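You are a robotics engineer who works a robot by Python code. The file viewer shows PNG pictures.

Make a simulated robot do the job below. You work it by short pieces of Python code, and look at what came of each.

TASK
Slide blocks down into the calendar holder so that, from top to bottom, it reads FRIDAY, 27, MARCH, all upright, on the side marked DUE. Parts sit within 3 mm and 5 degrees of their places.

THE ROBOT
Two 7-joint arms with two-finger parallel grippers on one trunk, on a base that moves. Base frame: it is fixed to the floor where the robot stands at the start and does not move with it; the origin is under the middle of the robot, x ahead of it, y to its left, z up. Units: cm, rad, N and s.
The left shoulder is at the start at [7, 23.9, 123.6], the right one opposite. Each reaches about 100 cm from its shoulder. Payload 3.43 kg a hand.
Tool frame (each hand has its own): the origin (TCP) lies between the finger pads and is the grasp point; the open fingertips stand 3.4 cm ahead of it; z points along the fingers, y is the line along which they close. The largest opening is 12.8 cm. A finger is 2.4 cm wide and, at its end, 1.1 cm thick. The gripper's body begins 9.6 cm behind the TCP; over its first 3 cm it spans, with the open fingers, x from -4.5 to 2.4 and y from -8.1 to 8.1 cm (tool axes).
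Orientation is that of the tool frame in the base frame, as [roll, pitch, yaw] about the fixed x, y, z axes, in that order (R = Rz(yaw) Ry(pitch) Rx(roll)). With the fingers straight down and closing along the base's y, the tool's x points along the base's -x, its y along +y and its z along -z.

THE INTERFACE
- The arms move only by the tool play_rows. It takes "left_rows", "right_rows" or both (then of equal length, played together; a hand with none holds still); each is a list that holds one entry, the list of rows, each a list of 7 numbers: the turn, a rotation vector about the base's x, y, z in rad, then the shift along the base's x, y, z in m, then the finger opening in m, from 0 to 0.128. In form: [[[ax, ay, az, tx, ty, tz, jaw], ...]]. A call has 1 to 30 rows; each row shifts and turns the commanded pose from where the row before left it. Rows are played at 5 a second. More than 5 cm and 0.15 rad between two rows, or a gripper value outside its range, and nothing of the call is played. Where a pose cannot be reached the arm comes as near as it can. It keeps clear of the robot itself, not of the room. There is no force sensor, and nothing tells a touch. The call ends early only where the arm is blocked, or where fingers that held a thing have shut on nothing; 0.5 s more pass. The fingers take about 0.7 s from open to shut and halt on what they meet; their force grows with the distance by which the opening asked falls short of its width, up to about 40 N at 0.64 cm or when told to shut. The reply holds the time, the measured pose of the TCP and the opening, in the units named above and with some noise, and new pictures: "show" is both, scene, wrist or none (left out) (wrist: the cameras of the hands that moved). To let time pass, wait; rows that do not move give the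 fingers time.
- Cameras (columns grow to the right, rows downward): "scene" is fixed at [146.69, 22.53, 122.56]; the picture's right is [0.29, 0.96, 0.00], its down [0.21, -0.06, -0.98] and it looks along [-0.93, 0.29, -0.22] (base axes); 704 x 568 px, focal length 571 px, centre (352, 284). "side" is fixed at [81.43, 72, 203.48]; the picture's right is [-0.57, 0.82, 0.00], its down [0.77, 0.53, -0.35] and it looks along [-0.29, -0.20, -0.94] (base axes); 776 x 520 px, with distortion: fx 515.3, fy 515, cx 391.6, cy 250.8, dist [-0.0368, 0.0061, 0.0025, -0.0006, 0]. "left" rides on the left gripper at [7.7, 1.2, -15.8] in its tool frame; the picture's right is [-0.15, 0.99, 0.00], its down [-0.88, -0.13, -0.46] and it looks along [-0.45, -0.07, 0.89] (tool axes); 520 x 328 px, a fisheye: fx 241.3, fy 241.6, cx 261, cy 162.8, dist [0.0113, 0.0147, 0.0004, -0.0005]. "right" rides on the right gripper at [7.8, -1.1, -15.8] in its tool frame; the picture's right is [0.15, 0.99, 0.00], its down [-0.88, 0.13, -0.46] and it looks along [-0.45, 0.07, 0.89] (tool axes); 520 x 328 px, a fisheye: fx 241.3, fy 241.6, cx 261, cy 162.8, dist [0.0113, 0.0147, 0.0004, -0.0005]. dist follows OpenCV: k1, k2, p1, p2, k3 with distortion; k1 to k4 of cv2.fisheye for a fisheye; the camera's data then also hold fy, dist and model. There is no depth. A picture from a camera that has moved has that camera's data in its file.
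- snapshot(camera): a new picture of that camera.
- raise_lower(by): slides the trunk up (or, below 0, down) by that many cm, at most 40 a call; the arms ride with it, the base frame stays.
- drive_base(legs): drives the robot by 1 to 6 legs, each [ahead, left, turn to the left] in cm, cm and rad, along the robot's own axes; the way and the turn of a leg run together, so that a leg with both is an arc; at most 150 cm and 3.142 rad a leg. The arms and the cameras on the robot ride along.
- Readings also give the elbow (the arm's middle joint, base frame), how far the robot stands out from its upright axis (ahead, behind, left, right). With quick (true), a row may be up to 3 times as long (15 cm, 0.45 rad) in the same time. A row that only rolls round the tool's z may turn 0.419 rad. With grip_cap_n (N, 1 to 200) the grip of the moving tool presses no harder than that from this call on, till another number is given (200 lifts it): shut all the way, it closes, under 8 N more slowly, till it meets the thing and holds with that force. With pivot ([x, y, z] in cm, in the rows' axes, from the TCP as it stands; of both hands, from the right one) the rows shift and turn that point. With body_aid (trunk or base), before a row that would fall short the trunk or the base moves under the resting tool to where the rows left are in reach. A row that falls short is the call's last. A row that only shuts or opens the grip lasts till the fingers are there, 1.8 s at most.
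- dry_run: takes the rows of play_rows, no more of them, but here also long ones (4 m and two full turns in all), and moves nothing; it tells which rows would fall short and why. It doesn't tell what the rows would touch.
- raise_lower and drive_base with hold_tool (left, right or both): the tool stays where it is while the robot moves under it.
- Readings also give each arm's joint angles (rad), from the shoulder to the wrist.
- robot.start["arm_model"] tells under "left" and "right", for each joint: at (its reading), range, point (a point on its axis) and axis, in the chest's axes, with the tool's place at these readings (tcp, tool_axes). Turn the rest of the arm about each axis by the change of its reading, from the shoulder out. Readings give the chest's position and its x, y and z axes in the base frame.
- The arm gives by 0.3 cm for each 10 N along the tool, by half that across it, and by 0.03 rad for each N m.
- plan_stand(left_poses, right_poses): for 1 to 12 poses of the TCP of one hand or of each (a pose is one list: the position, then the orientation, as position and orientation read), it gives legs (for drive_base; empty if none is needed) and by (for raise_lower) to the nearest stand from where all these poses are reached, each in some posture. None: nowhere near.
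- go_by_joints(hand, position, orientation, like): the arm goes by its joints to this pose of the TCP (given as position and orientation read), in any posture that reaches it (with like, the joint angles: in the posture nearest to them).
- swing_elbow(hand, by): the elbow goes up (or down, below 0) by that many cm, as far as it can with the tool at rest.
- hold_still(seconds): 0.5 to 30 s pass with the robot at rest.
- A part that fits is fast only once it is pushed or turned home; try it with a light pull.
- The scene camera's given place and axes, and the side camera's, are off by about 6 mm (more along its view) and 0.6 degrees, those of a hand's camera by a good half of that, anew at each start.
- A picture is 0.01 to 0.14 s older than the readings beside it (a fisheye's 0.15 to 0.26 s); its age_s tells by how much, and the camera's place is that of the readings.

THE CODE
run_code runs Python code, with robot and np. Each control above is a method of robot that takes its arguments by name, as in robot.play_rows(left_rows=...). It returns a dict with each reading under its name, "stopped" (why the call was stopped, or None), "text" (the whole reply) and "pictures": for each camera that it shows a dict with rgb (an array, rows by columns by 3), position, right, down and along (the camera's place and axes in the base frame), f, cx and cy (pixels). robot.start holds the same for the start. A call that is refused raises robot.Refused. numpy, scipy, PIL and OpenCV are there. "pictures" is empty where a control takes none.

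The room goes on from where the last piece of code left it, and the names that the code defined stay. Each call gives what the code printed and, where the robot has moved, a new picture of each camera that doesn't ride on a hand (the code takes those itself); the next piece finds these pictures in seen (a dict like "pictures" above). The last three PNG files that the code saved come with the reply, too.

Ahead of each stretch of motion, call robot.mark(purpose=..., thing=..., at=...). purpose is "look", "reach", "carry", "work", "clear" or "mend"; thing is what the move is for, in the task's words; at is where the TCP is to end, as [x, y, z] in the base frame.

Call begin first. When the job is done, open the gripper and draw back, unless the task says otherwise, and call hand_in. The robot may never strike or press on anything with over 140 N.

Request:
begin()

```text
The code runs in /workdir/runs/start0.
time: 0.0
left_position: [48.68, 53.61, 123.17]
left_orientation: [3.14, 0.0, -3.14]
left_width: 12.8
left_joint angles: [-0.234, 2.101, 0.358, 1.702, 2.091, -1.583, 0.293]
left_elbow: [15.08, 60.48, 144.92]
right_position: [35.74, 5.32, 118.86]
right_orientation: [-3.14, -0.001, -3.141]
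right_width: 12.79
right_joint angles: [2.485, 0.108, -1.894, 2.086, -0.768, 1.063, -1.541]
right_elbow: [33.97, -25.11, 157.16]
trunk travel left (down, up): [-71.6, 22.4]
robot x, y, heading: [0.05, 0.05, -0.001]
stands out: [53.5, 29.9, 68.8, 33.2]
chest position: [0.4, 0.32, 123.56]
chest axes: [[1.0, 0.0, -0.0029], [0.0, 1.0, -0.0021], [0.0029, 0.0021, 1.0]]
at 0 s; pictures: scene, side
```

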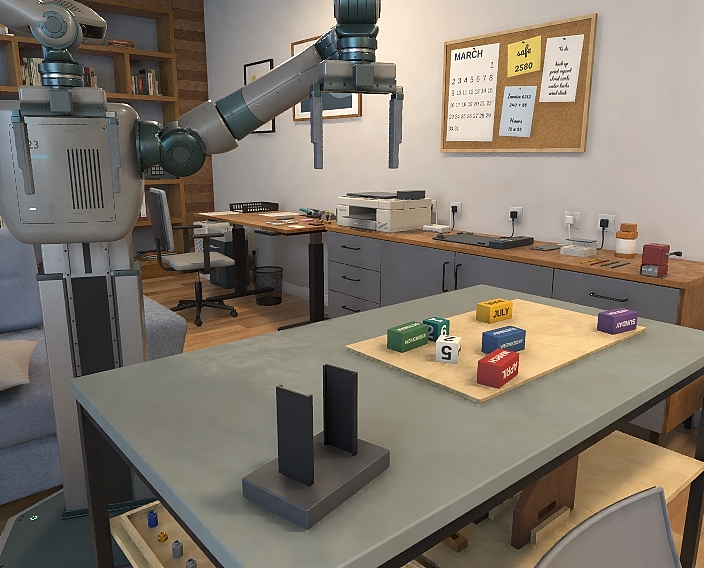

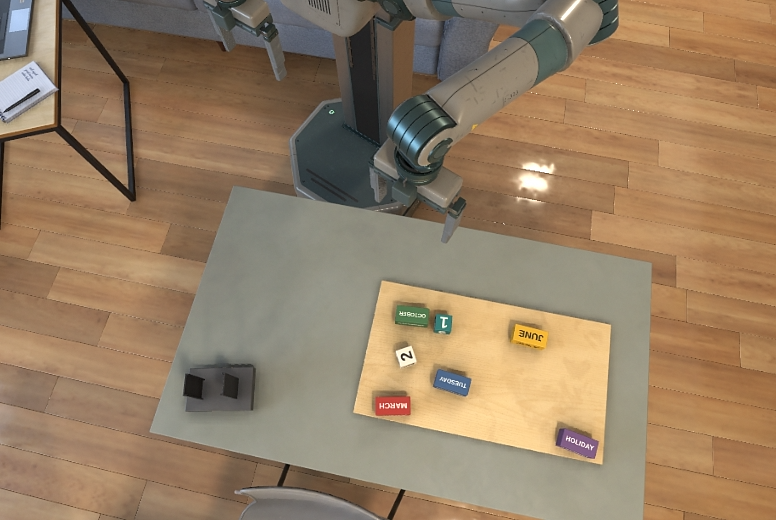

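```python
from PIL import Image
import cv2, json
S=robot.start
print({k:v for k,v in S.items() if k not in('pictures','text')})
for n,p in S['pictures'].items():
    print(n,{k:v for k,v in p.items() if k!='rgb'})
def crop(p,box,s,name):
    im=Image.fromarray(p['rgb'] if isinstance(p,dict) else p).crop(box)
    im=im.resize((int(im.width*s),int(im.height*s)),Image.LANCZOS); im.save(name)
crop(S['pictures']['scene'],(330,280,670,420),4,'a.png')
crop(S['pictures']['side'],(340,270,630,480),4,'b.png')
L=robot.snapshot(camera='left');Rr=robot.snapshot(camera='right')
print(L['text'])
print({k:v for k,v in L['pictures']['left'].items() if k!='rgb'})
Image.fromarray(np.vstack([L['pictures']['left']['rgb'],Rr['pictures']['right']['rgb']])).resize((1040,1312),Image.LANCZOS).save('c.png')
```

```text
{'stopped': None, 'time': 0.0, 'left_position': [48.68, 53.61, 123.17], 'left_orientation': [3.14, 0.0, -3.14], 'left_width': 12.8, 'left_joint angles': [-0.234, 2.101, 0.358, 1.702, 2.091, -1.583, 0.293], 'left_elbow': [15.08, 60.48, 144.92], 'right_position': [35.74, 5.32, 118.86], 'right_orientation': [-3.14, -0.001, -3.141], 'right_width': 12.79, 'right_joint angles': [2.485, 0.108, -1.894, 2.086, -0.768, 1.063, -1.541], 'right_elbow': [33.97, -25.11, 157.16], 'trunk travel left (down, up)': [-71.6, 22.4], 'robot x, y, heading': [0.05, 0.05, -0.001], 'stands out': [53.5, 29.9, 68.8, 33.2], 'chest position': [0.4, 0.32, 123.56], 'chest axes': [[1.0, 0.0, -0.0029], [0.0, 1.0, -0.0021], [0.0029, 0.0021, 1.0]], 'arm_model': {'left': {'at': [-0.23318, 2.1019, 0.35832, 1.701, 2.09108, -1.58232, 0.29322], 'range': [[-1.15192, 2.96706], [-0.40143, 2.56563], [-2.56563, 2.56563], [0.03491, 2.51327], [-2.86234, 2.86234], [-2.00713, 2.00713], [-3.00197, 3.00197]], 'point': [[6.64, 16.07, 0.09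], [6.64, 23.69, 0.1], [8.13, 34.76, 6.47], [14.8, 60.0, 21.57], [25.9, 59.61, 23.37], [47.82, 53.02, 23.72], [47.84, 53.04, 18.22]], 'axis': [[0.0, -1.0, -0.0021], [0.9736, 0.0005, -0.2282], [-0.1156, -0.8612, -0.4949], [0.1571, 0.4762, -0.8652], [-0.9575, 0.2881, -0.0154], [-0.288, -0.9576, -0.0047], [-0.0051, -0.0034, 1.0]], 'slides': [False, False, False, False, False, False, False], 'tcp': [47.94, 53.1, 0.12], 'tool_axes': [[-1.0, -0.001, -0.0051], [-0.001, 1.0, 0.0034], [0.0051, 0.0034, -1.0]]}, 'right': {'at': [2.48535, 0.10891, -1.89403, 2.08567, -0.76777, 1.06256, -1.54147], 'range': [[-1.15192, 2.96706], [-0.40143, 2.56563], [-2.56563, 2.56563], [0.03491, 2.51327], [-2.86234, 2.86234], [-2.00713, 2.00713], [-3.00197, 3.00197]], 'point': [[6.64, -16.59, 0.02], [6.64, -24.2, 0.0], [14.41, -25.62, 10.15], [33.56, -25.85, 33.45], [35.53, -15.22, 30.31], [34.99, 4.8, 19.23], [35.02, 4.82, 13.73]], 'axis': [[0.0, -1.0, -0.0021], [0.794, 0.0013, -0.6079], [0.6043, -0.1103, 0.7891], [-0.7319, 0.3145, 0.6045], [-0.0236, 0.8749, -0.4837], [-0.9996, -0.0295, -0.0047], [0.0046, 0.0035, -1.0]], 'slides': [False, False, False, False, False, False, False], 'tcp': [35.1, 4.89, -4.36], 'tool_axes': [[-1.0, -0.0003, -0.0046], [-0.0003, 1.0, 0.0035], [0.0046, 0.0035, -1.0]]}}}
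scene {'position': array([146.69,  22.53, 122.56]), 'right': array([0.2941, 0.9558, 0.    ]), 'down': array([ 0.2089, -0.0643, -0.9758]), 'along': array([-0.9327,  0.287 , -0.2185]), 'f': 571.0, 'cx': 352.0, 'cy': 284.0, 'age_s': 0.131}
right {'position': array([ 27.86,   4.32, 134.77]), 'right': array([-1.459e-01,  9.893e-01, -5.000e-04]), 'down': array([0.8807, 0.1302, 0.4554]), 'along': array([ 0.4506,  0.0661, -0.8903]), 'f': 241.3, 'cx': 261.0, 'cy': 162.8, 'fy': 241.6, 'dist': array([ 0.0113,  0.0147,  0.0004, -0.0005]), 'model': 'fisheye', 'age_s': 0.22}
left {'position': array([ 40.77,  54.73, 139.01]), 'right': array([ 0.1441,  0.9896, -0.0013]), 'down': array([ 0.8813, -0.1278,  0.4549]), 'along': array([ 0.45  , -0.0667, -0.8906]), 'f': 241.3, 'cx': 261.0, 'cy': 162.8, 'fy': 241.6, 'dist': array([ 0.0113,  0.0147,  0.0004, -0.0005]), 'model': 'fisheye', 'age_s': 0.19}
side {'position': array([ 81.43,  72.  , 203.48]), 'right': array([-0.5652,  0.8249,  0.    ]), 'down': array([ 0.7732,  0.5298, -0.3486]), 'along': array([-0.2876, -0.1971, -0.9373]), 'f': 515.3, 'cx': 391.6, 'cy': 250.8, 'fy': 515.0, 'dist': array([-0.0368,  0.0061,  0.0025, -0.0006,  0.    ]), 'model': 'radial', 'age_s': 0.121}
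taken
{'position': array([ 40.77,  54.73, 139.01]), 'right': array([ 0.1441,  0.9896, -0.0013]), 'down': array([ 0.8813, -0.1278,  0.4549]), 'along': array([ 0.45  , -0.0667, -0.8906]), 'f': 241.3, 'cx': 261.0, 'cy': 162.8, 'fy': 241.6, 'dist': array([ 0.0113,  0.0147,  0.0004, -0.0005]), 'model': 'fisheye', 'age_s': 0.19}
at 0 s; pictures: a.png, b.png, c.png
```

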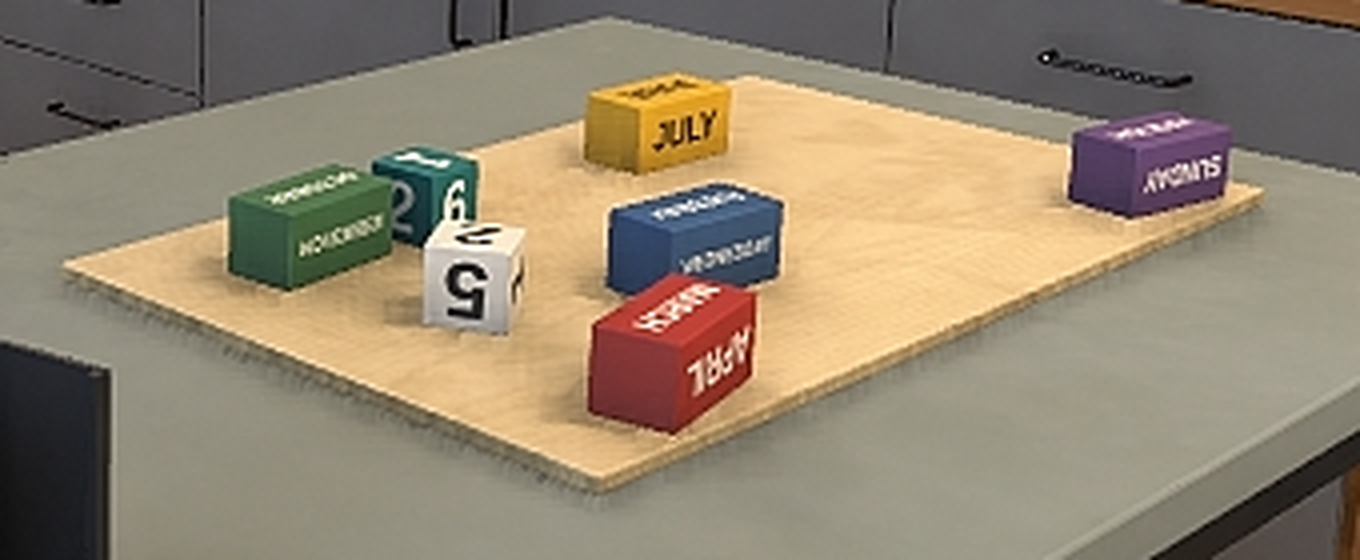

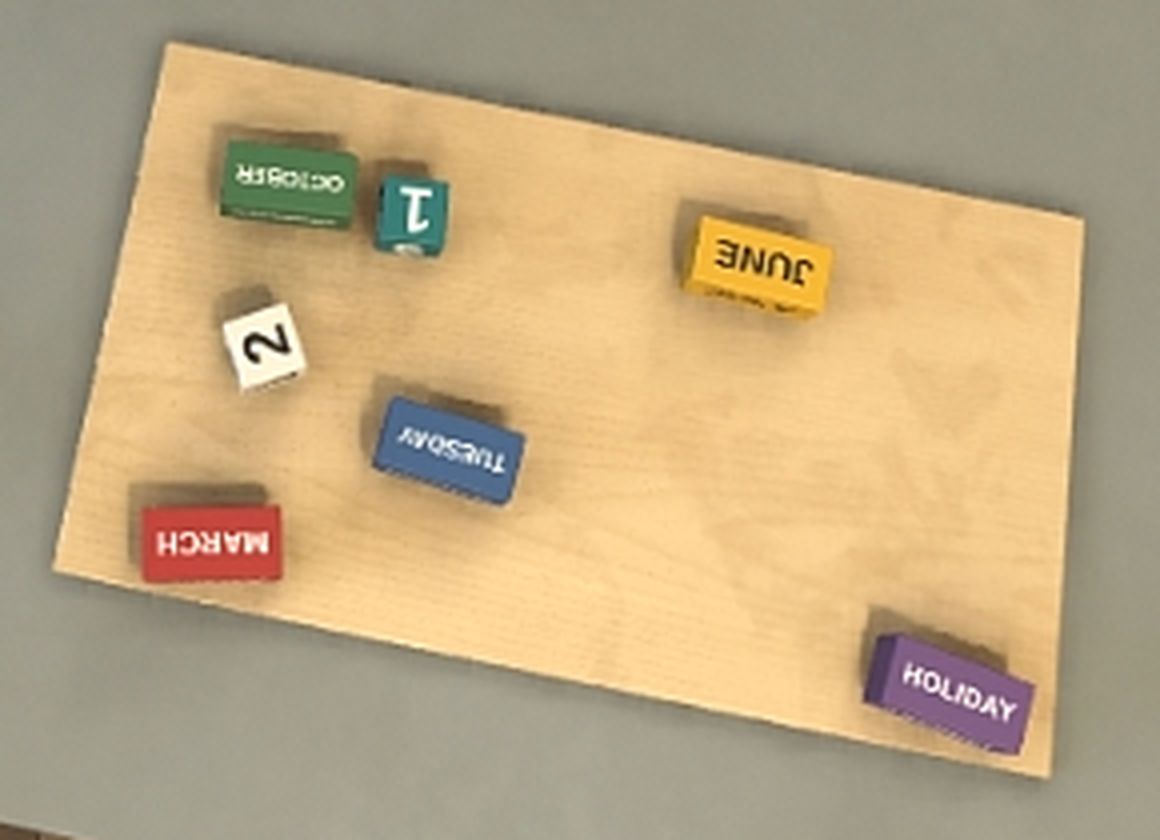

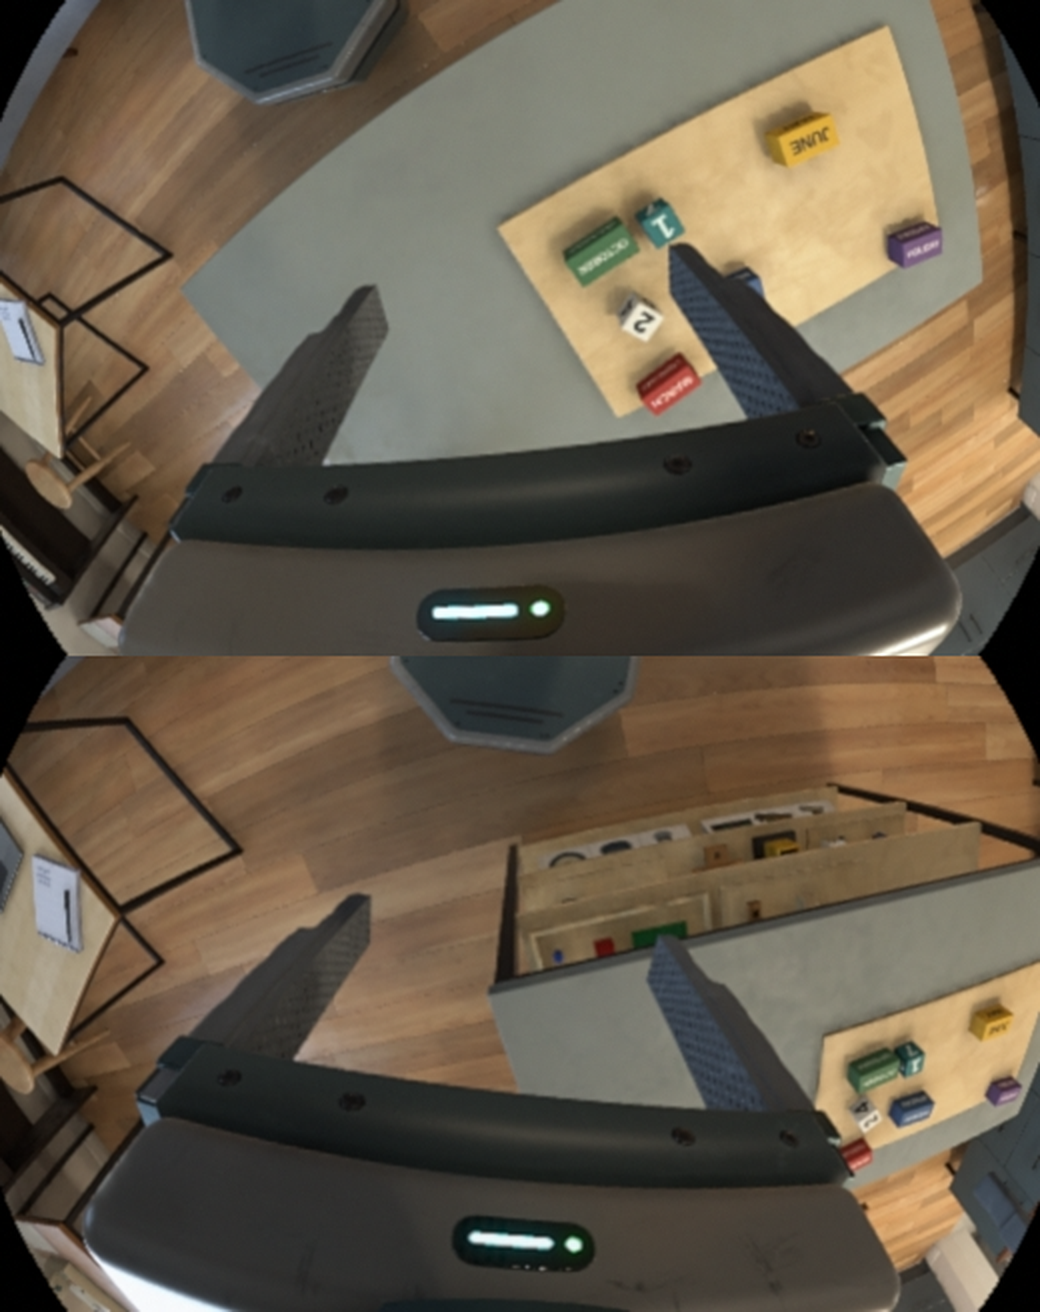

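```python
crop(S['pictures']['scene'],(220,345,410,545),5,'a.png')
crop(S['pictures']['side'],(165,345,275,430),9,'b.png')
a=Image.fromarray(L['pictures']['left']['rgb']).crop((270,40,490,220)).resize((1100,900),Image.LANCZOS)
b=Image.fromarray(Rr['pictures']['right']['rgb']).crop((410,165,520,265)).resize((990,900),Image.LANCZOS)
Image.fromarray(np.hstack([np.array(a),np.array(b)])).save('c.png')
```

```text
at 0 s; pictures: a.png, b.png
```

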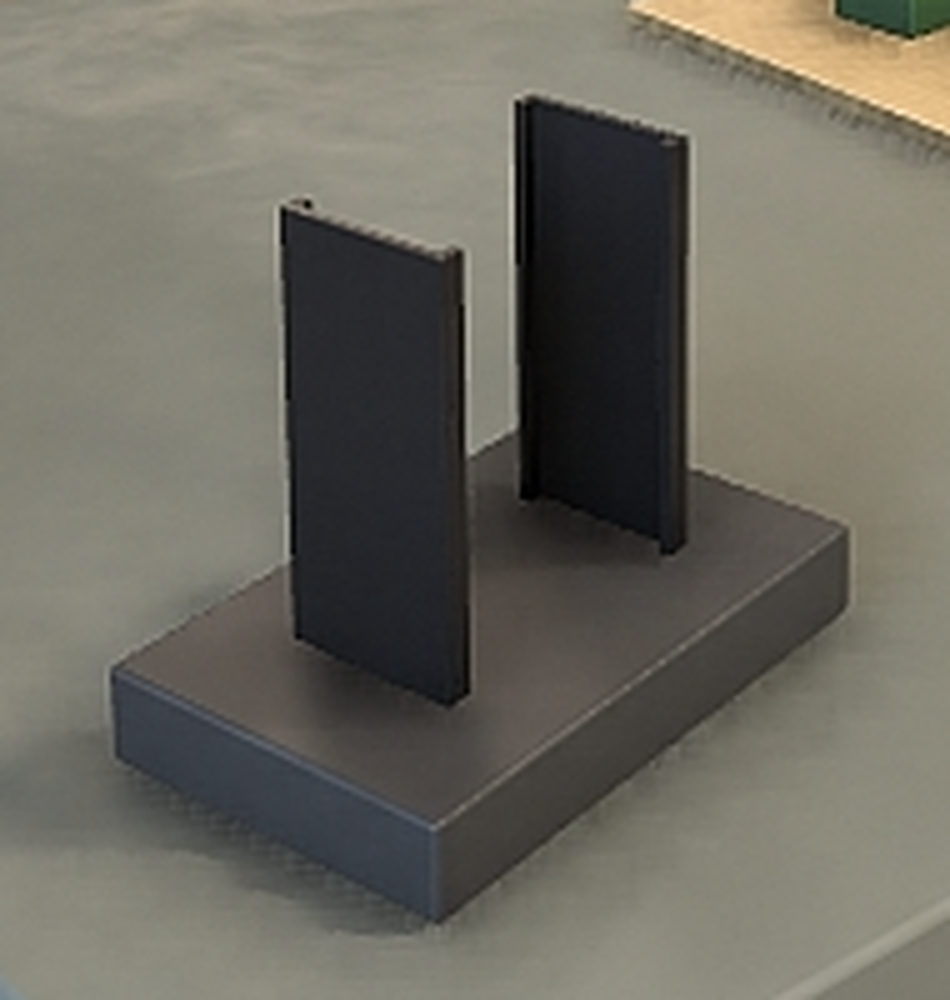

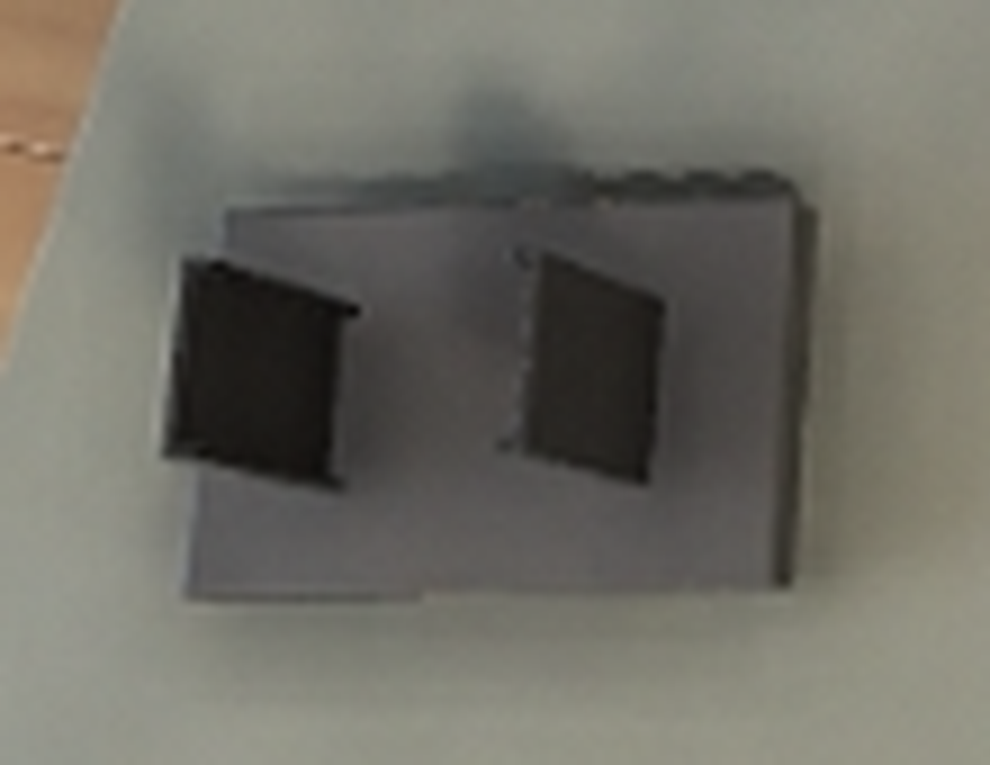

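View /workdir/runs/start0/c.png

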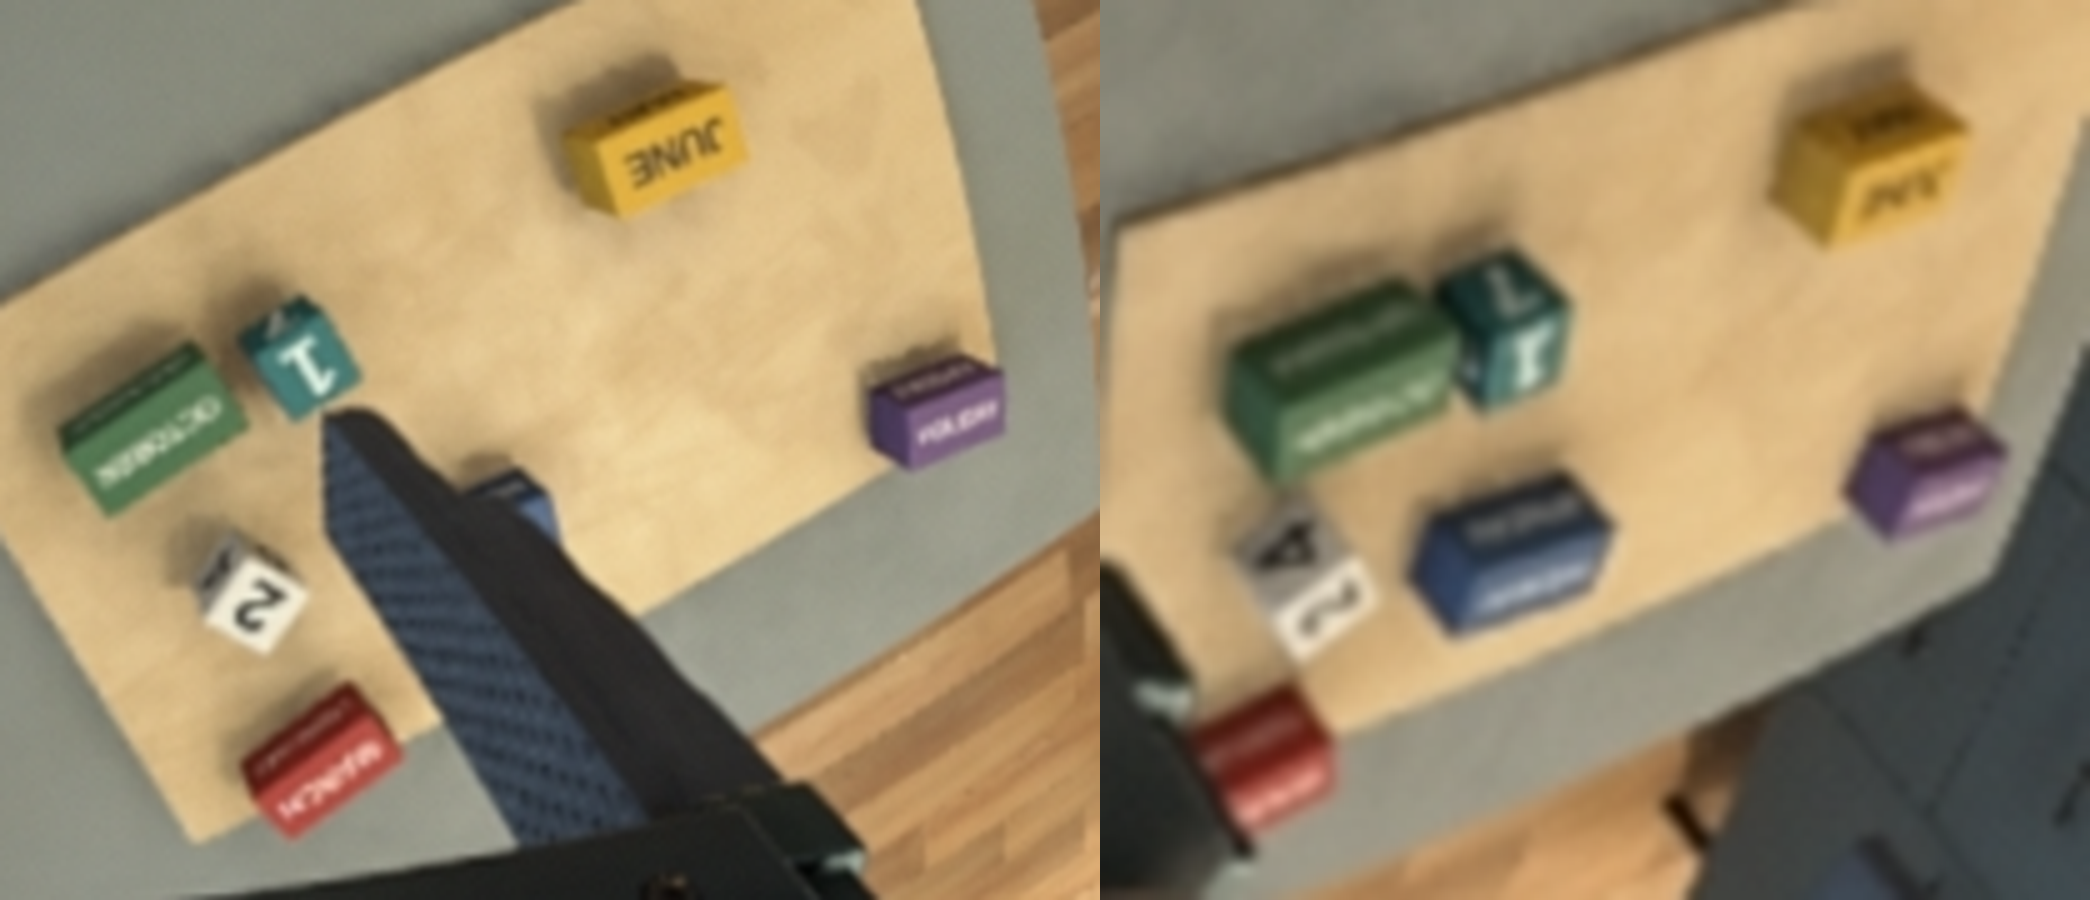

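```python
from scipy.spatial.transform import Rotation as Rot
from scipy.optimize import least_squares
np.set_printoptions(precision=3,suppress=True,linewidth=160)
def snap(cam,n=6):
    ps=[robot.snapshot(camera=cam)['pictures'][cam] for i in range(n)]
    p=dict(ps[-1]); p['f32']=np.mean([q['rgb'].astype(np.float32) for q in ps],0); p['rgb']=p['f32'].round().astype(np.uint8)
    for k in('position','right','down','along'): p[k]=np.mean([q[k] for q in ps],0)
    p['cam']=cam
    return p
def camR(p):
    M=np.array([p['right'],p['down'],p['along']]).T
    u,_,v=np.linalg.svd(M); return u@v
def proj(p,X):
    X=np.atleast_2d(X).astype(float); c=(X-p['position'])@camR(p)
    m=p.get('model'); fy=p.get('fy',p['f'])
    if m=='fisheye':
        r=np.hypot(c[:,0],c[:,1])+1e-12; t=np.arctan2(r,c[:,2]); k=p['dist']
        td=t*(1+k[0]*t**2+k[1]*t**4+k[2]*t**6+k[3]*t**8); x=c[:,0]/r*td; y=c[:,1]/r*td
    else:
        x=c[:,0]/c[:,2]; y=c[:,1]/c[:,2]
        if m=='radial':
            k1,k2,p1,p2,k3=p['dist']; r2=x*x+y*y; d=1+k1*r2+k2*r2**2+k3*r2**3
            x,y=x*d+2*p1*x*y+p2*(r2+2*x*x), y*d+p1*(r2+2*y*y)+2*p2*x*y
    return np.c_[p['f']*x+p['cx'],fy*y+p['cy']]
def ray(p,uv):
    K=np.array([[p['f'],0,p['cx']],[0,p.get('fy',p['f']),p['cy']],[0,0,1]]); uv=np.array(uv,float).reshape(1,1,2)
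    m=p.get('model')
    if m=='fisheye': n=cv2.fisheye.undistortPoints(uv,K,np.array(p['dist']))[0,0]
    elif m=='radial': n=cv2.undistortPoints(uv,K,np.array(p['dist']))[0,0]
    else: n=cv2.undistortPoints(uv,K,None)[0,0]
    d=camR(p)@np.array([n[0],n[1],1]); return d/np.linalg.norm(d)
def onz(p,uv,z):
    d=ray(p,uv); return p['position']+d*(z-p['position'][2])/d[2]
def tri(obs):
    A=np.zeros((3,3));b=np.zeros(3)
    for p,uv in obs:
        d=ray(p,uv);M=np.eye(3)-np.outer(d,d);A+=M;b+=M@p['position']
    X=np.linalg.solve(A,b)
    return X,[ (proj(p,X)[0]-uv).round(1) for p,uv in obs]
import time; t=time.time()
P0={c:snap(c) for c in('scene','side','left','right')}
print(time.time()-t)
sc,sd,lf,rt=[P0[c] for c in('scene','side','left','right')]
A=lambda x,y:(330+x/4,280+y/4); B=lambda x,y:(340+x/4,270+y/4)
print('board',tri([(sc,A(62,264)),(sd,B(168,42)),(lf,(249,113.5))]))
print('board',tri([(sc,A(598,480)),(sd,B(53,570)),(lf,(309,208.5))]))
print('board',tri([(sc,A(1264,188)),(sd,B(1051,777))]))
print('board',tri([(sc,A(750,76)),(sd,B(1085,219)),(lf,(444,13))]))
H=lambda x,y:(220+x/5,345+y/5); G=lambda x,y:(165+x/9,345+y/9)
for a,b in [((110,670),(226,212)),((437,826),(187,597)),((848,527),(775,587)),((281,207),(183,260)),((450,258),(165,455)),((530,95),(542,253)),((688,136),(525,450))]:
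    print('holder',tri([(sc,H(*a)),(sd,G(*b))]))
for a,b in [((592,320),(143,507)),((678,338),(142,581)),((758,290),(281,579)),((680,273),(282,506))]:
    print('red',tri([(sc,A(*a)),(sd,B(*b))]))
crop(lf,(430,100,485,145),16,'a.png');crop(lf,(270,85,370,215),8,'b.png')
```

```text
13.87212085723877
board (array([53.763, 50.158, 89.508]), [array([1.3, 0.1]), array([-0.7, -0.4]), array([-0.3, -0.4])])
board (array([81.04 , 61.648, 89.277]), [array([2. , 0.4]), array([-0.9, -1.4]), array([ 0.3, -0.1])])
board (array([ 60.347, 110.28 ,  89.58 ]), [array([1.7, 0. ]), array([-0.5, -1.5])])
board (array([33.385, 98.463, 89.566]), [array([0.9, 0.5]), array([-2.4, -0.2]), array([ 1.5, -1.4])])
holder (array([93.801, 27.411, 90.654]), [array([2.2, 0.7]), array([-0.7, -0.9])])
holder (array([100.944,  32.61 ,  90.701]), [array([3.1, 0.9]), array([-0.7, -1.2])])
holder (array([92.85 , 43.804, 90.65 ]), [array([3. , 0.7]), array([-0.7, -1.5])])
holder (array([ 94.06 ,  31.12 , 100.289]), [array([2.2, 0.7]), array([-0.7, -0.9])])
holder (array([ 97.392,  33.692, 100.307]), [array([1.5, 0.5]), array([-0.4, -0.6])])
holder (array([ 89.405,  37.473, 100.243]), [array([2.6, 0.8]), array([-0.8, -1.3])])
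holder (array([ 92.807,  39.978, 100.294]), [array([2.3, 0.6]), array([-0.6, -1.1])])
red (array([75.869, 64.089, 93.104]), [array([1.8, 0.3]), array([-0.5, -1.2])])
red (array([78.825, 66.051, 93.231]), [array([2.8, 0.4]), array([-0.7, -1.9])])
red (array([74.757, 71.928, 93.084]), [array([2.1, 0.3]), array([-0.6, -1.5])])
red (array([71.817, 70.105, 93.008]), [array([0.9, 0.1]), array([-0.3, -0.6])])
at 0 s; pictures: a.png, b.png
```

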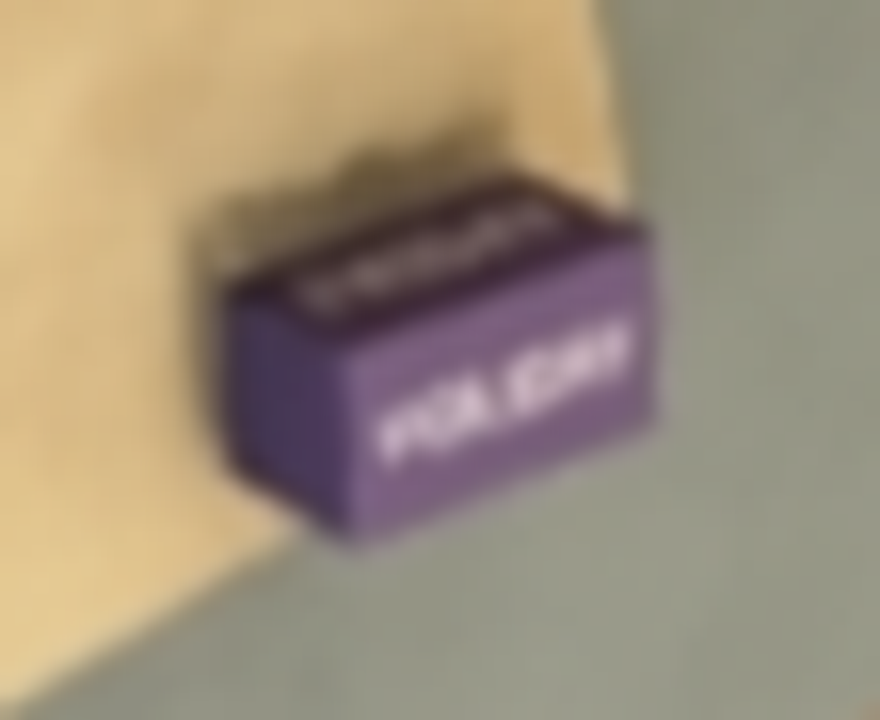

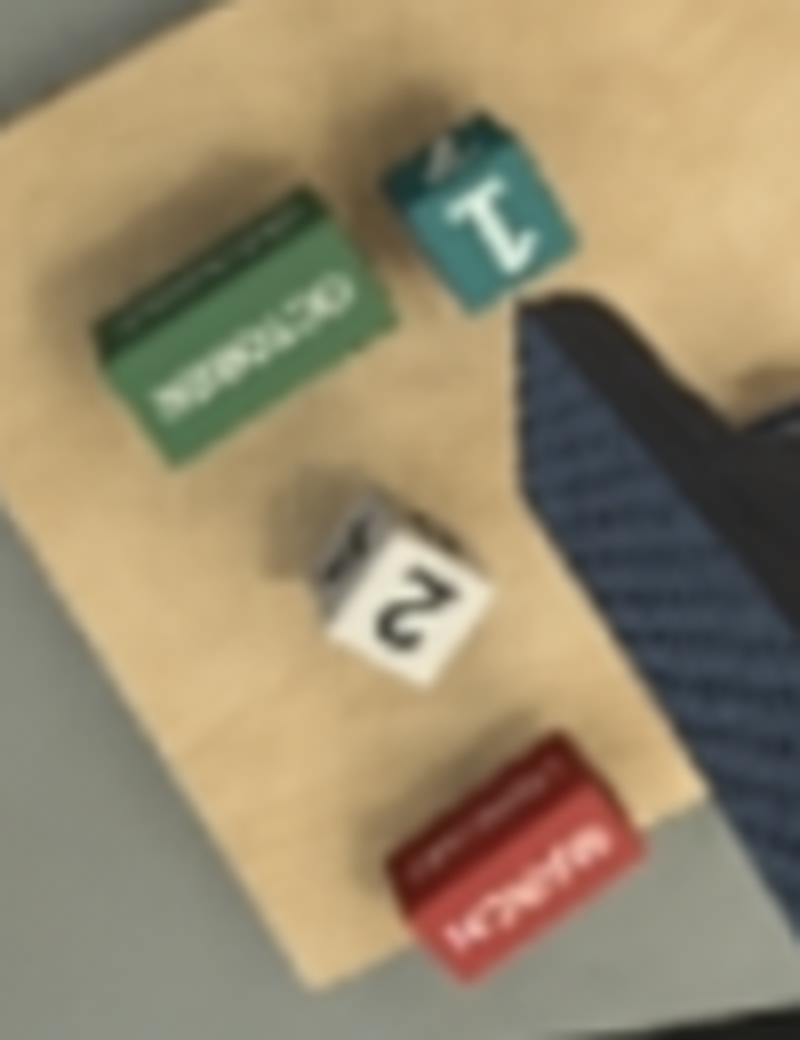

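```python
print('table',tri([(sc,(70,379)),(sd,(233,186)),(lf,(92,145)),(rt,(245,169))]))
print('table',tri([(sc,(482,284.5)),(sd,(652,263))]))
zt=88.7
T=[onz(sd,q,zt) for q in[(233,186),(652,263),(150,432)]];print(T)
u=(T[1]-T[0]);u/=np.linalg.norm(u);v=np.array([u[1],-u[0],0]);print(u,v,np.arctan2(v[1],v[0]))
tf=lambda X:np.array([(np.array(X)[:2]-T[0][:2])@v[:2],(np.array(X)[:2]-T[0][:2])@u[:2]])
print([tf(t) for t in T],'robot',tf([0,0]),'holder',tf([93.4,35.6]))
tops={'red':[(143,507),(142,581),(281,579),(282,506)],'white':[(222,320),(243,391),(307,372),(286,302)],'teal':[(382,177),(378,243),(445,246),(449,179)],'green':[(229,141),(222,205),(353,216),(359,152)],'blue':[(393,395),(375,466),(509,505),(526,435)],'purple':[(894,632),(881,703),(1020,754),(1034,683)],'yellow':[(700,215),(692,279),(826,310),(834,245)]}
for k,q in tops.items():
    X=np.array([onz(sd,B(*a),93.1) for a in q]);c=X.mean(0);d=(X[2]+X[3]-X[0]-X[1])/2;e=(X[1]+X[2]-X[0]-X[3])/2
    print(k,c,tf(c),np.linalg.norm(d).round(2),np.linalg.norm(e).round(2),np.degrees(np.arctan2(d[1],d[0])).round(1),np.degrees(np.arctan2(e[1],e[0])).round(1))
for q in [(291,138),(322,99),(294,186),(322,206),(400,212)]:print('base',onz(sd,q,20))
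for q in [(197,2),(222,42),(276,46),(317,14)]:print('base',onz(rt,q,20))
dn=lambda yaw:[np.pi,0,np.pi+yaw]
print(robot.plan_stand(left_poses=[[75,68,93]+dn(.6),[60,106,93]+dn(.3)],right_poses=[[93.4,35.6,95]+dn(.63+np.pi/2),[93.4,35.6,108]+dn(.63+np.pi/2)])['text'])
print(robot.plan_stand(left_poses=[[75,68,93]+dn(.6)],right_poses=[[93.4,35.6,95]+dn(.63+np.pi/2),[93.4,35.6,108]+dn(.63+np.pi/2)])['text'])
crop(rt,(180,0,520,200),4,'a.png');crop(sc,(0,330,300,568),4,'b.png');crop(sd,(270,0,520,240),4,'c.png')
```

```text
table (array([54.139,  5.104, 87.987]), [array([0.1, 4.8]), array([0.8, 0.4]), array([-3.8, -0.9]), array([2.3, 2.5])])
table (array([ 13.542, 100.457,  88.749]), [array([1. , 0.1]), array([-0.6, -1. ])])
[array([54.337,  5.288, 88.7  ]), array([ 13.669, 100.694,  88.7  ]), array([108.91 ,  28.752,  88.7  ])]
[-0.392  0.92   0.   ] [0.92  0.392 0.   ] 0.4029323684422266
[array([0., 0.]), array([  0.   , 103.712]), array([59.404,  0.186])] robot [-52.058  16.442] holder [47.821 12.567]
red [75.472 68.273 93.1  ] [44.141 49.654] 7.16 3.64 125.0 33.6
white [65.585 64.885 93.1  ] [33.717 50.414] 3.55 3.87 140.4 50.6
teal [54.969 67.512 93.1  ] [24.981 56.994] 3.64 3.68 122.2 29.1
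green [57.227 60.999 93.1  ] [24.505 50.116] 7.15 3.59 119.5 27.9
blue [64.572 75.926 93.1  ] [37.115 60.967] 7.2 3.75 108.0 18.0
purple [ 60.297 103.535  93.1  ] [44.007 88.042] 7.26 3.55 104.4 16.5
yellow [46.662 84.617 93.1  ] [24.047 75.986] 7.32 3.59 111.2 22.2
base [  7.44  -29.351  20.   ]
base [-15.419 -30.56   20.   ]
base [ 24.348 -14.378  20.   ]
base [25.076  0.22  20.   ]
base [ 9.91  26.975 20.   ]
base [  9.012 -27.949  20.   ]
base [ 27.158 -13.894  20.   ]
base [25.788 10.879 20.   ]
base [ 7.146 26.944 20.   ]
legs: None
by: None
legs: None
by: None
at 0 s; pictures: scene, side, a.png, b.png, c.png
```

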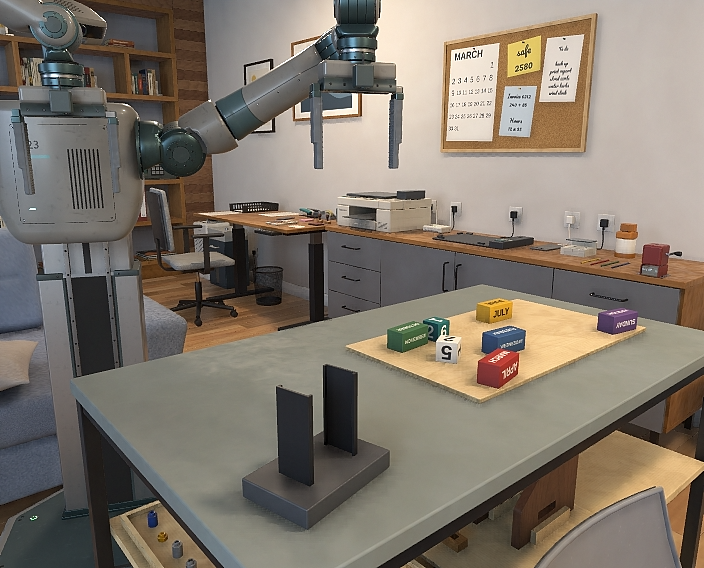

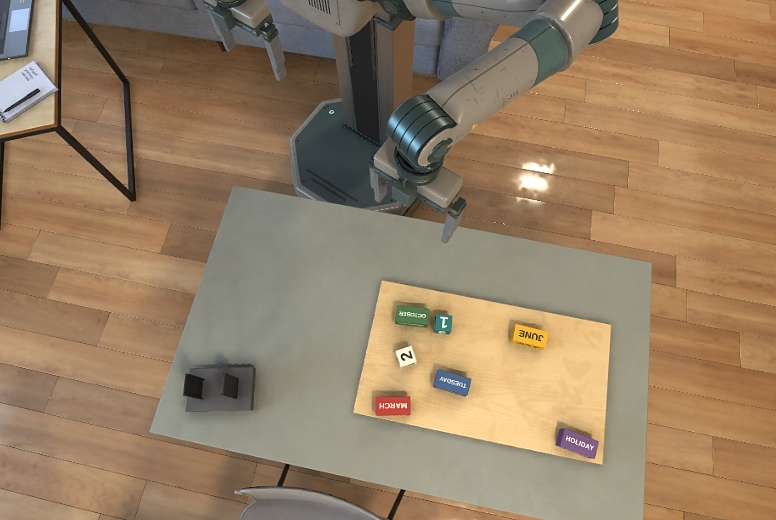

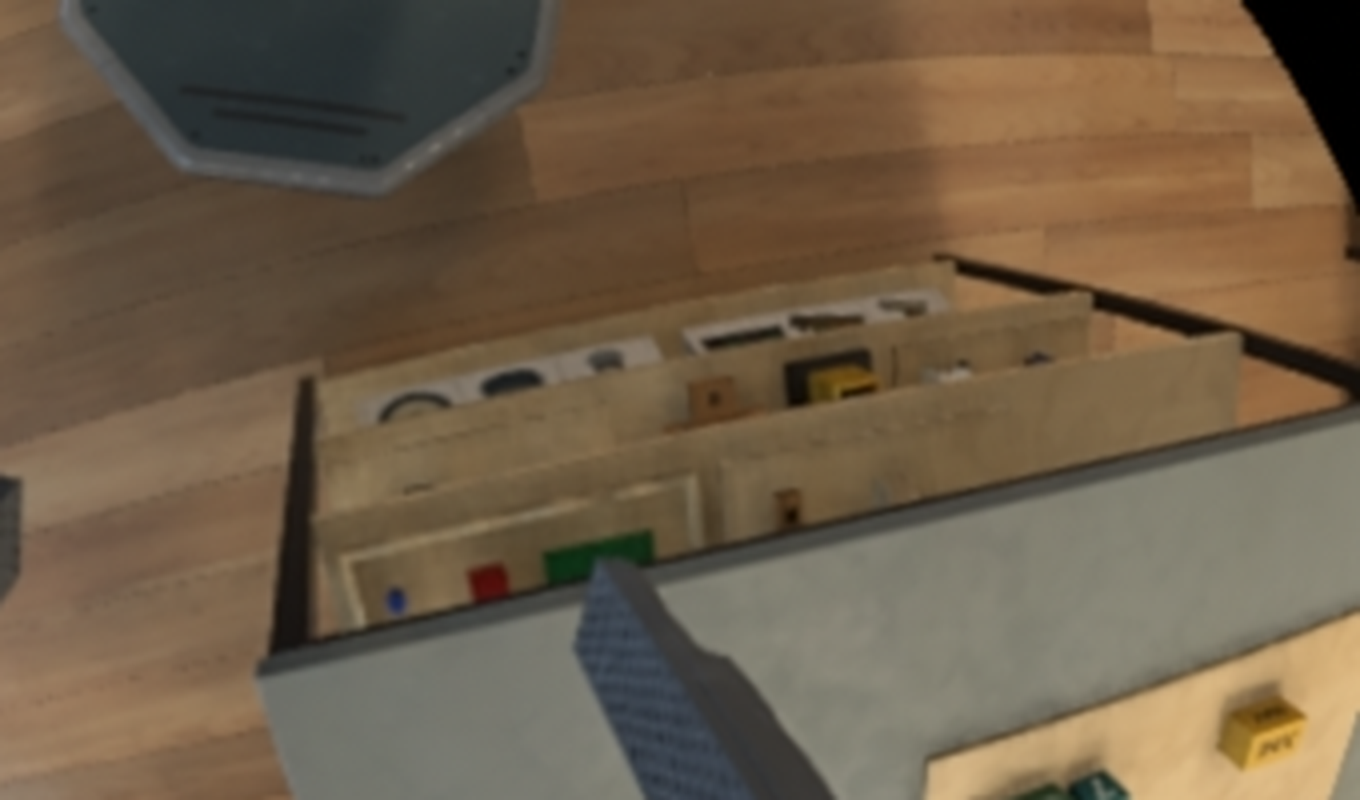

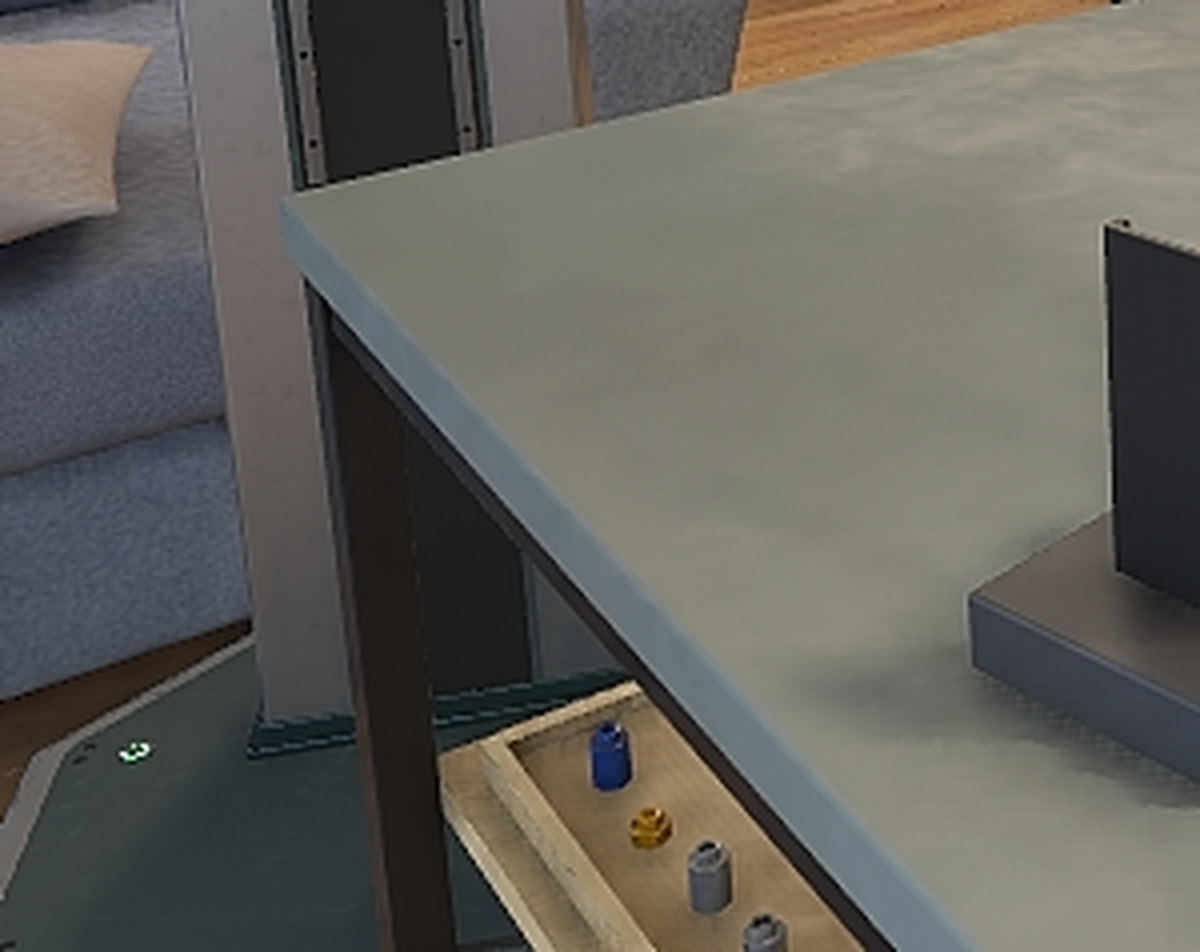

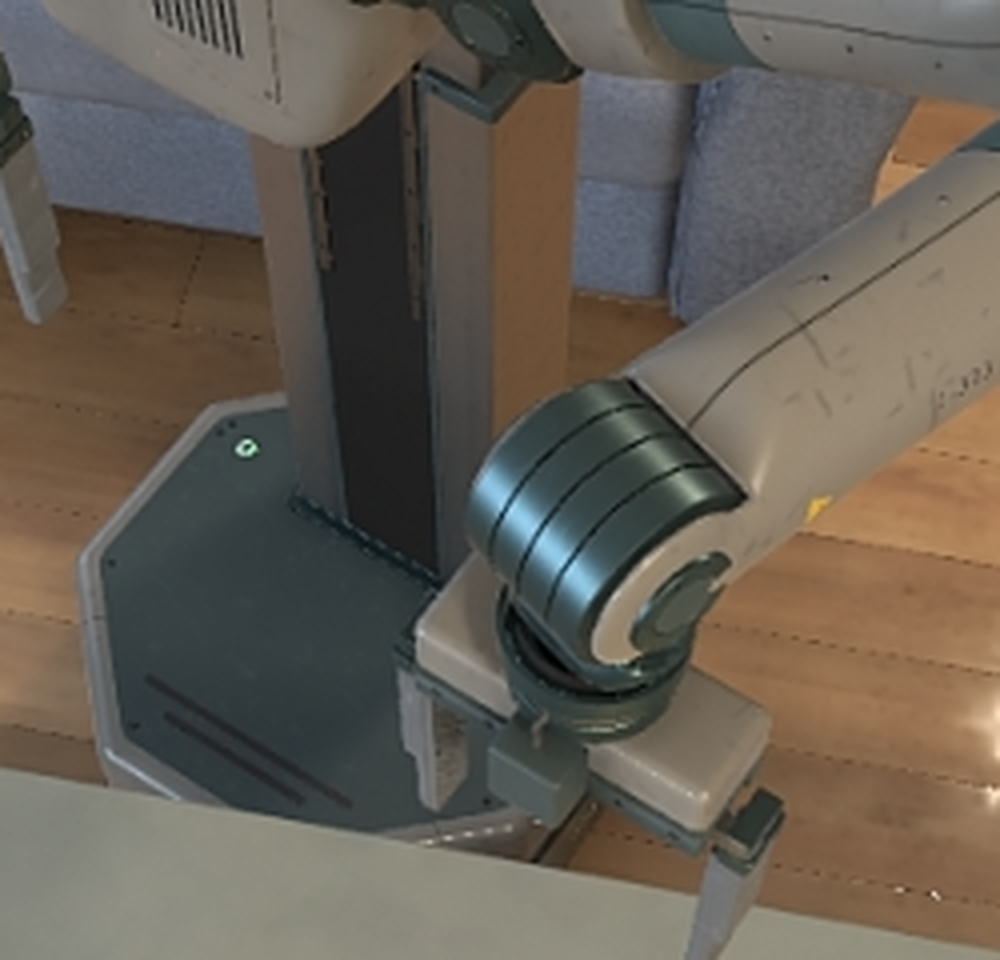

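```python
AM=S['arm_model']; Z=np.array([0,0,1.])
def fk(h,q,full=False):
    m=AM[h];R=np.eye(3);t=np.zeros(3);pts=[];axs=[]
    for i in range(7):
        a=np.array(m['axis'][i]);a/=np.linalg.norm(a);p=np.array(m['point'][i])
        pts.append(R@p+t);axs.append(R@a)
        Ri=cv2.Rodrigues(a*(q[i]-m['at'][i]))[0]
        t=t+R@(p-Ri@p);R=R@Ri
    P=R@np.array(m['tcp'])+t;M=R@np.array(m['tool_axes']).T
    return (P,M,np.array(pts),np.array(axs)) if full else (P,M)
for e in(0.035,0.2,0.3,0.4,.5,.6,.7,.8,.9,1.0):
    q=np.array(AM['right']['at']);q[3]=e;_,_,pts,_=fk('right',q,True);print(e,np.linalg.norm(pts[5]-pts[1]).round(1),end='; ')
print()
def rpy2R(o): return Rot.from_euler('xyz',o).as_matrix()
def R2rpy(R): return Rot.from_matrix(R).as_euler('xyz')
def rv(R): return Rot.from_matrix(R).as_rotvec()
def Rv(w): return Rot.from_rotvec(w).as_matrix()
def unit(a): a=np.array(a,float);return a/np.linalg.norm(a)
def Rxz(x,z): z=unit(z);x=unit(x-z*(np.dot(x,z)));return np.array([x,np.cross(z,x),z]).T
def hd(deg): return np.array([np.cos(np.radians(deg)),np.sin(np.radians(deg)),0])
def pose(r,h): return np.array(r[h+'_position'],float),rpy2R(r[h+'_orientation'])
def row(a,b,j): return [*rv(b[1]@a[1].T),*((b[0]-a[0])/100),j/100]
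C=np.array([55,0,112.]);F=-hd(-45);U=Z;W=np.cross(U,F)
for wl,off in((3.5,0),(3.5,.3),(7.1,0)):
    Lp=(C+F*2.0,Rxz(-U,-F));Rp=(C+U*2.2+W*off,Rxz(W,-U));Rp0=(Rp[0]+U*7,Rp[1])
    r=robot.dry_run(left_rows=[[row(pose(S,'left'),Lp,wl),row(Lp,Lp,wl),row(Lp,Lp,wl)]],right_rows=[[row(pose(S,'right'),Rp0,5.5),row(Rp0,Rp,5.5),row(Rp,Rp,3.5)]])
    print(r['text'])
print(r.keys())
```

```text
0.035 76.6; 0.2 76.8; 0.3 76.6; 0.4 76.3; 0.5 75.8; 0.6 75.1; 0.7 74.2; 0.8 73.1; 0.9 71.8; 1.0 70.4; 
left hand would fall short: row 1, 2, 3 (row 1: joint 4 at its end (1 is at the shoulder); short by 22.2 cm and 0.716 rad; another posture of the arm reaches the last pose; with body_aid the robot looks for a place from which the rows are in reach)
left hand would fall short: row 1, 2, 3 (row 1: joint 4 at its end (1 is at the shoulder); short by 22.2 cm and 0.716 rad; another posture of the arm reaches the last pose; with body_aid the robot looks for a place from which the rows are in reach)
left hand would fall short: row 1, 2, 3 (row 1: joint 4 at its end (1 is at the shoulder); short by 22.2 cm and 0.716 rad; another posture of the arm reaches the last pose; with body_aid the robot looks for a place from which the rows are in reach)
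dict_keys(['stopped', 'text', 'left hand would fall short', 'pictures'])
at 0 s; pictures: scene, side
```

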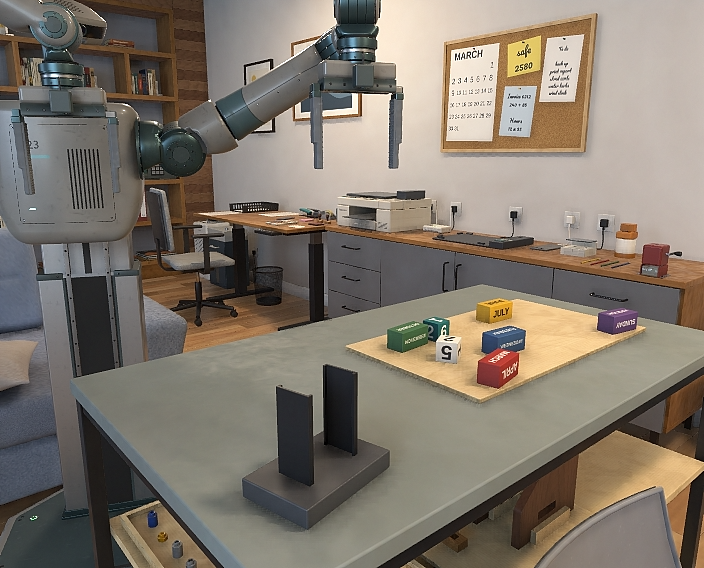

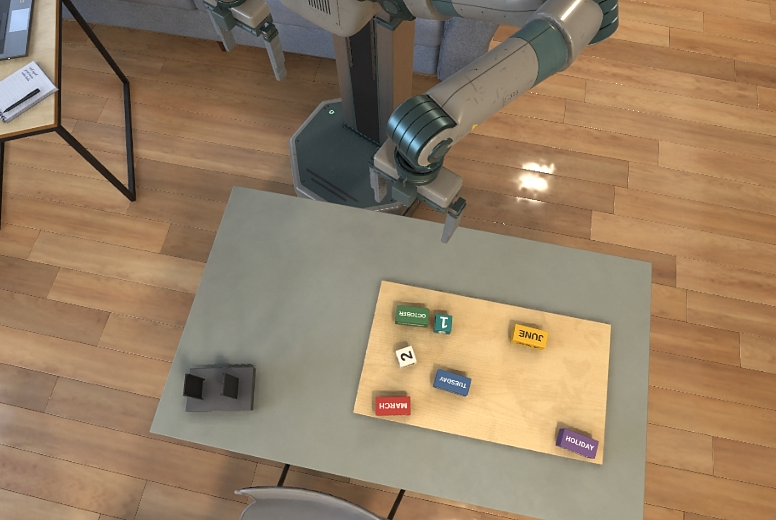

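```python
def test(C,F,U,wl,off,gap=0):
    W=np.cross(U,F)
    Lp=(C+F*2.0,Rxz(-U,-F));Rp=(C+U*2.2+W*off,Rxz(W,-U));Rp0=(Rp[0]+U*7,Rp[1])
    r=robot.dry_run(left_rows=[[row(pose(S,'left'),Lp,wl),row(Lp,Lp,wl),row(Lp,Lp,wl)]],right_rows=[[row(pose(S,'right'),Rp0,5.5),row(Rp0,Rp,5.5),row(Rp,Rp,3.5)]])
    print(wl,off,r['text'])
for wl,off in((3.5,0),(3.5,.3),(3.5,1.5),(7.1,0),(1,0)):
    test(np.array([60,10,112.]),unit([0,1,1]),unit([0,-1,1]),wl,off)
for wl,off in((3.5,0),):
    test(np.array([65,10,112.]),-hd(-60),Z,wl,off)
```

```text
3.5 0 every row is in reach
3.5 0.3 every row is in reach
3.5 1.5 every row is in reach
7.1 0 every row is in reach
1 0 every row is in reach
3.5 0 every row is in reach
at 0 s; pictures: scene, side
```

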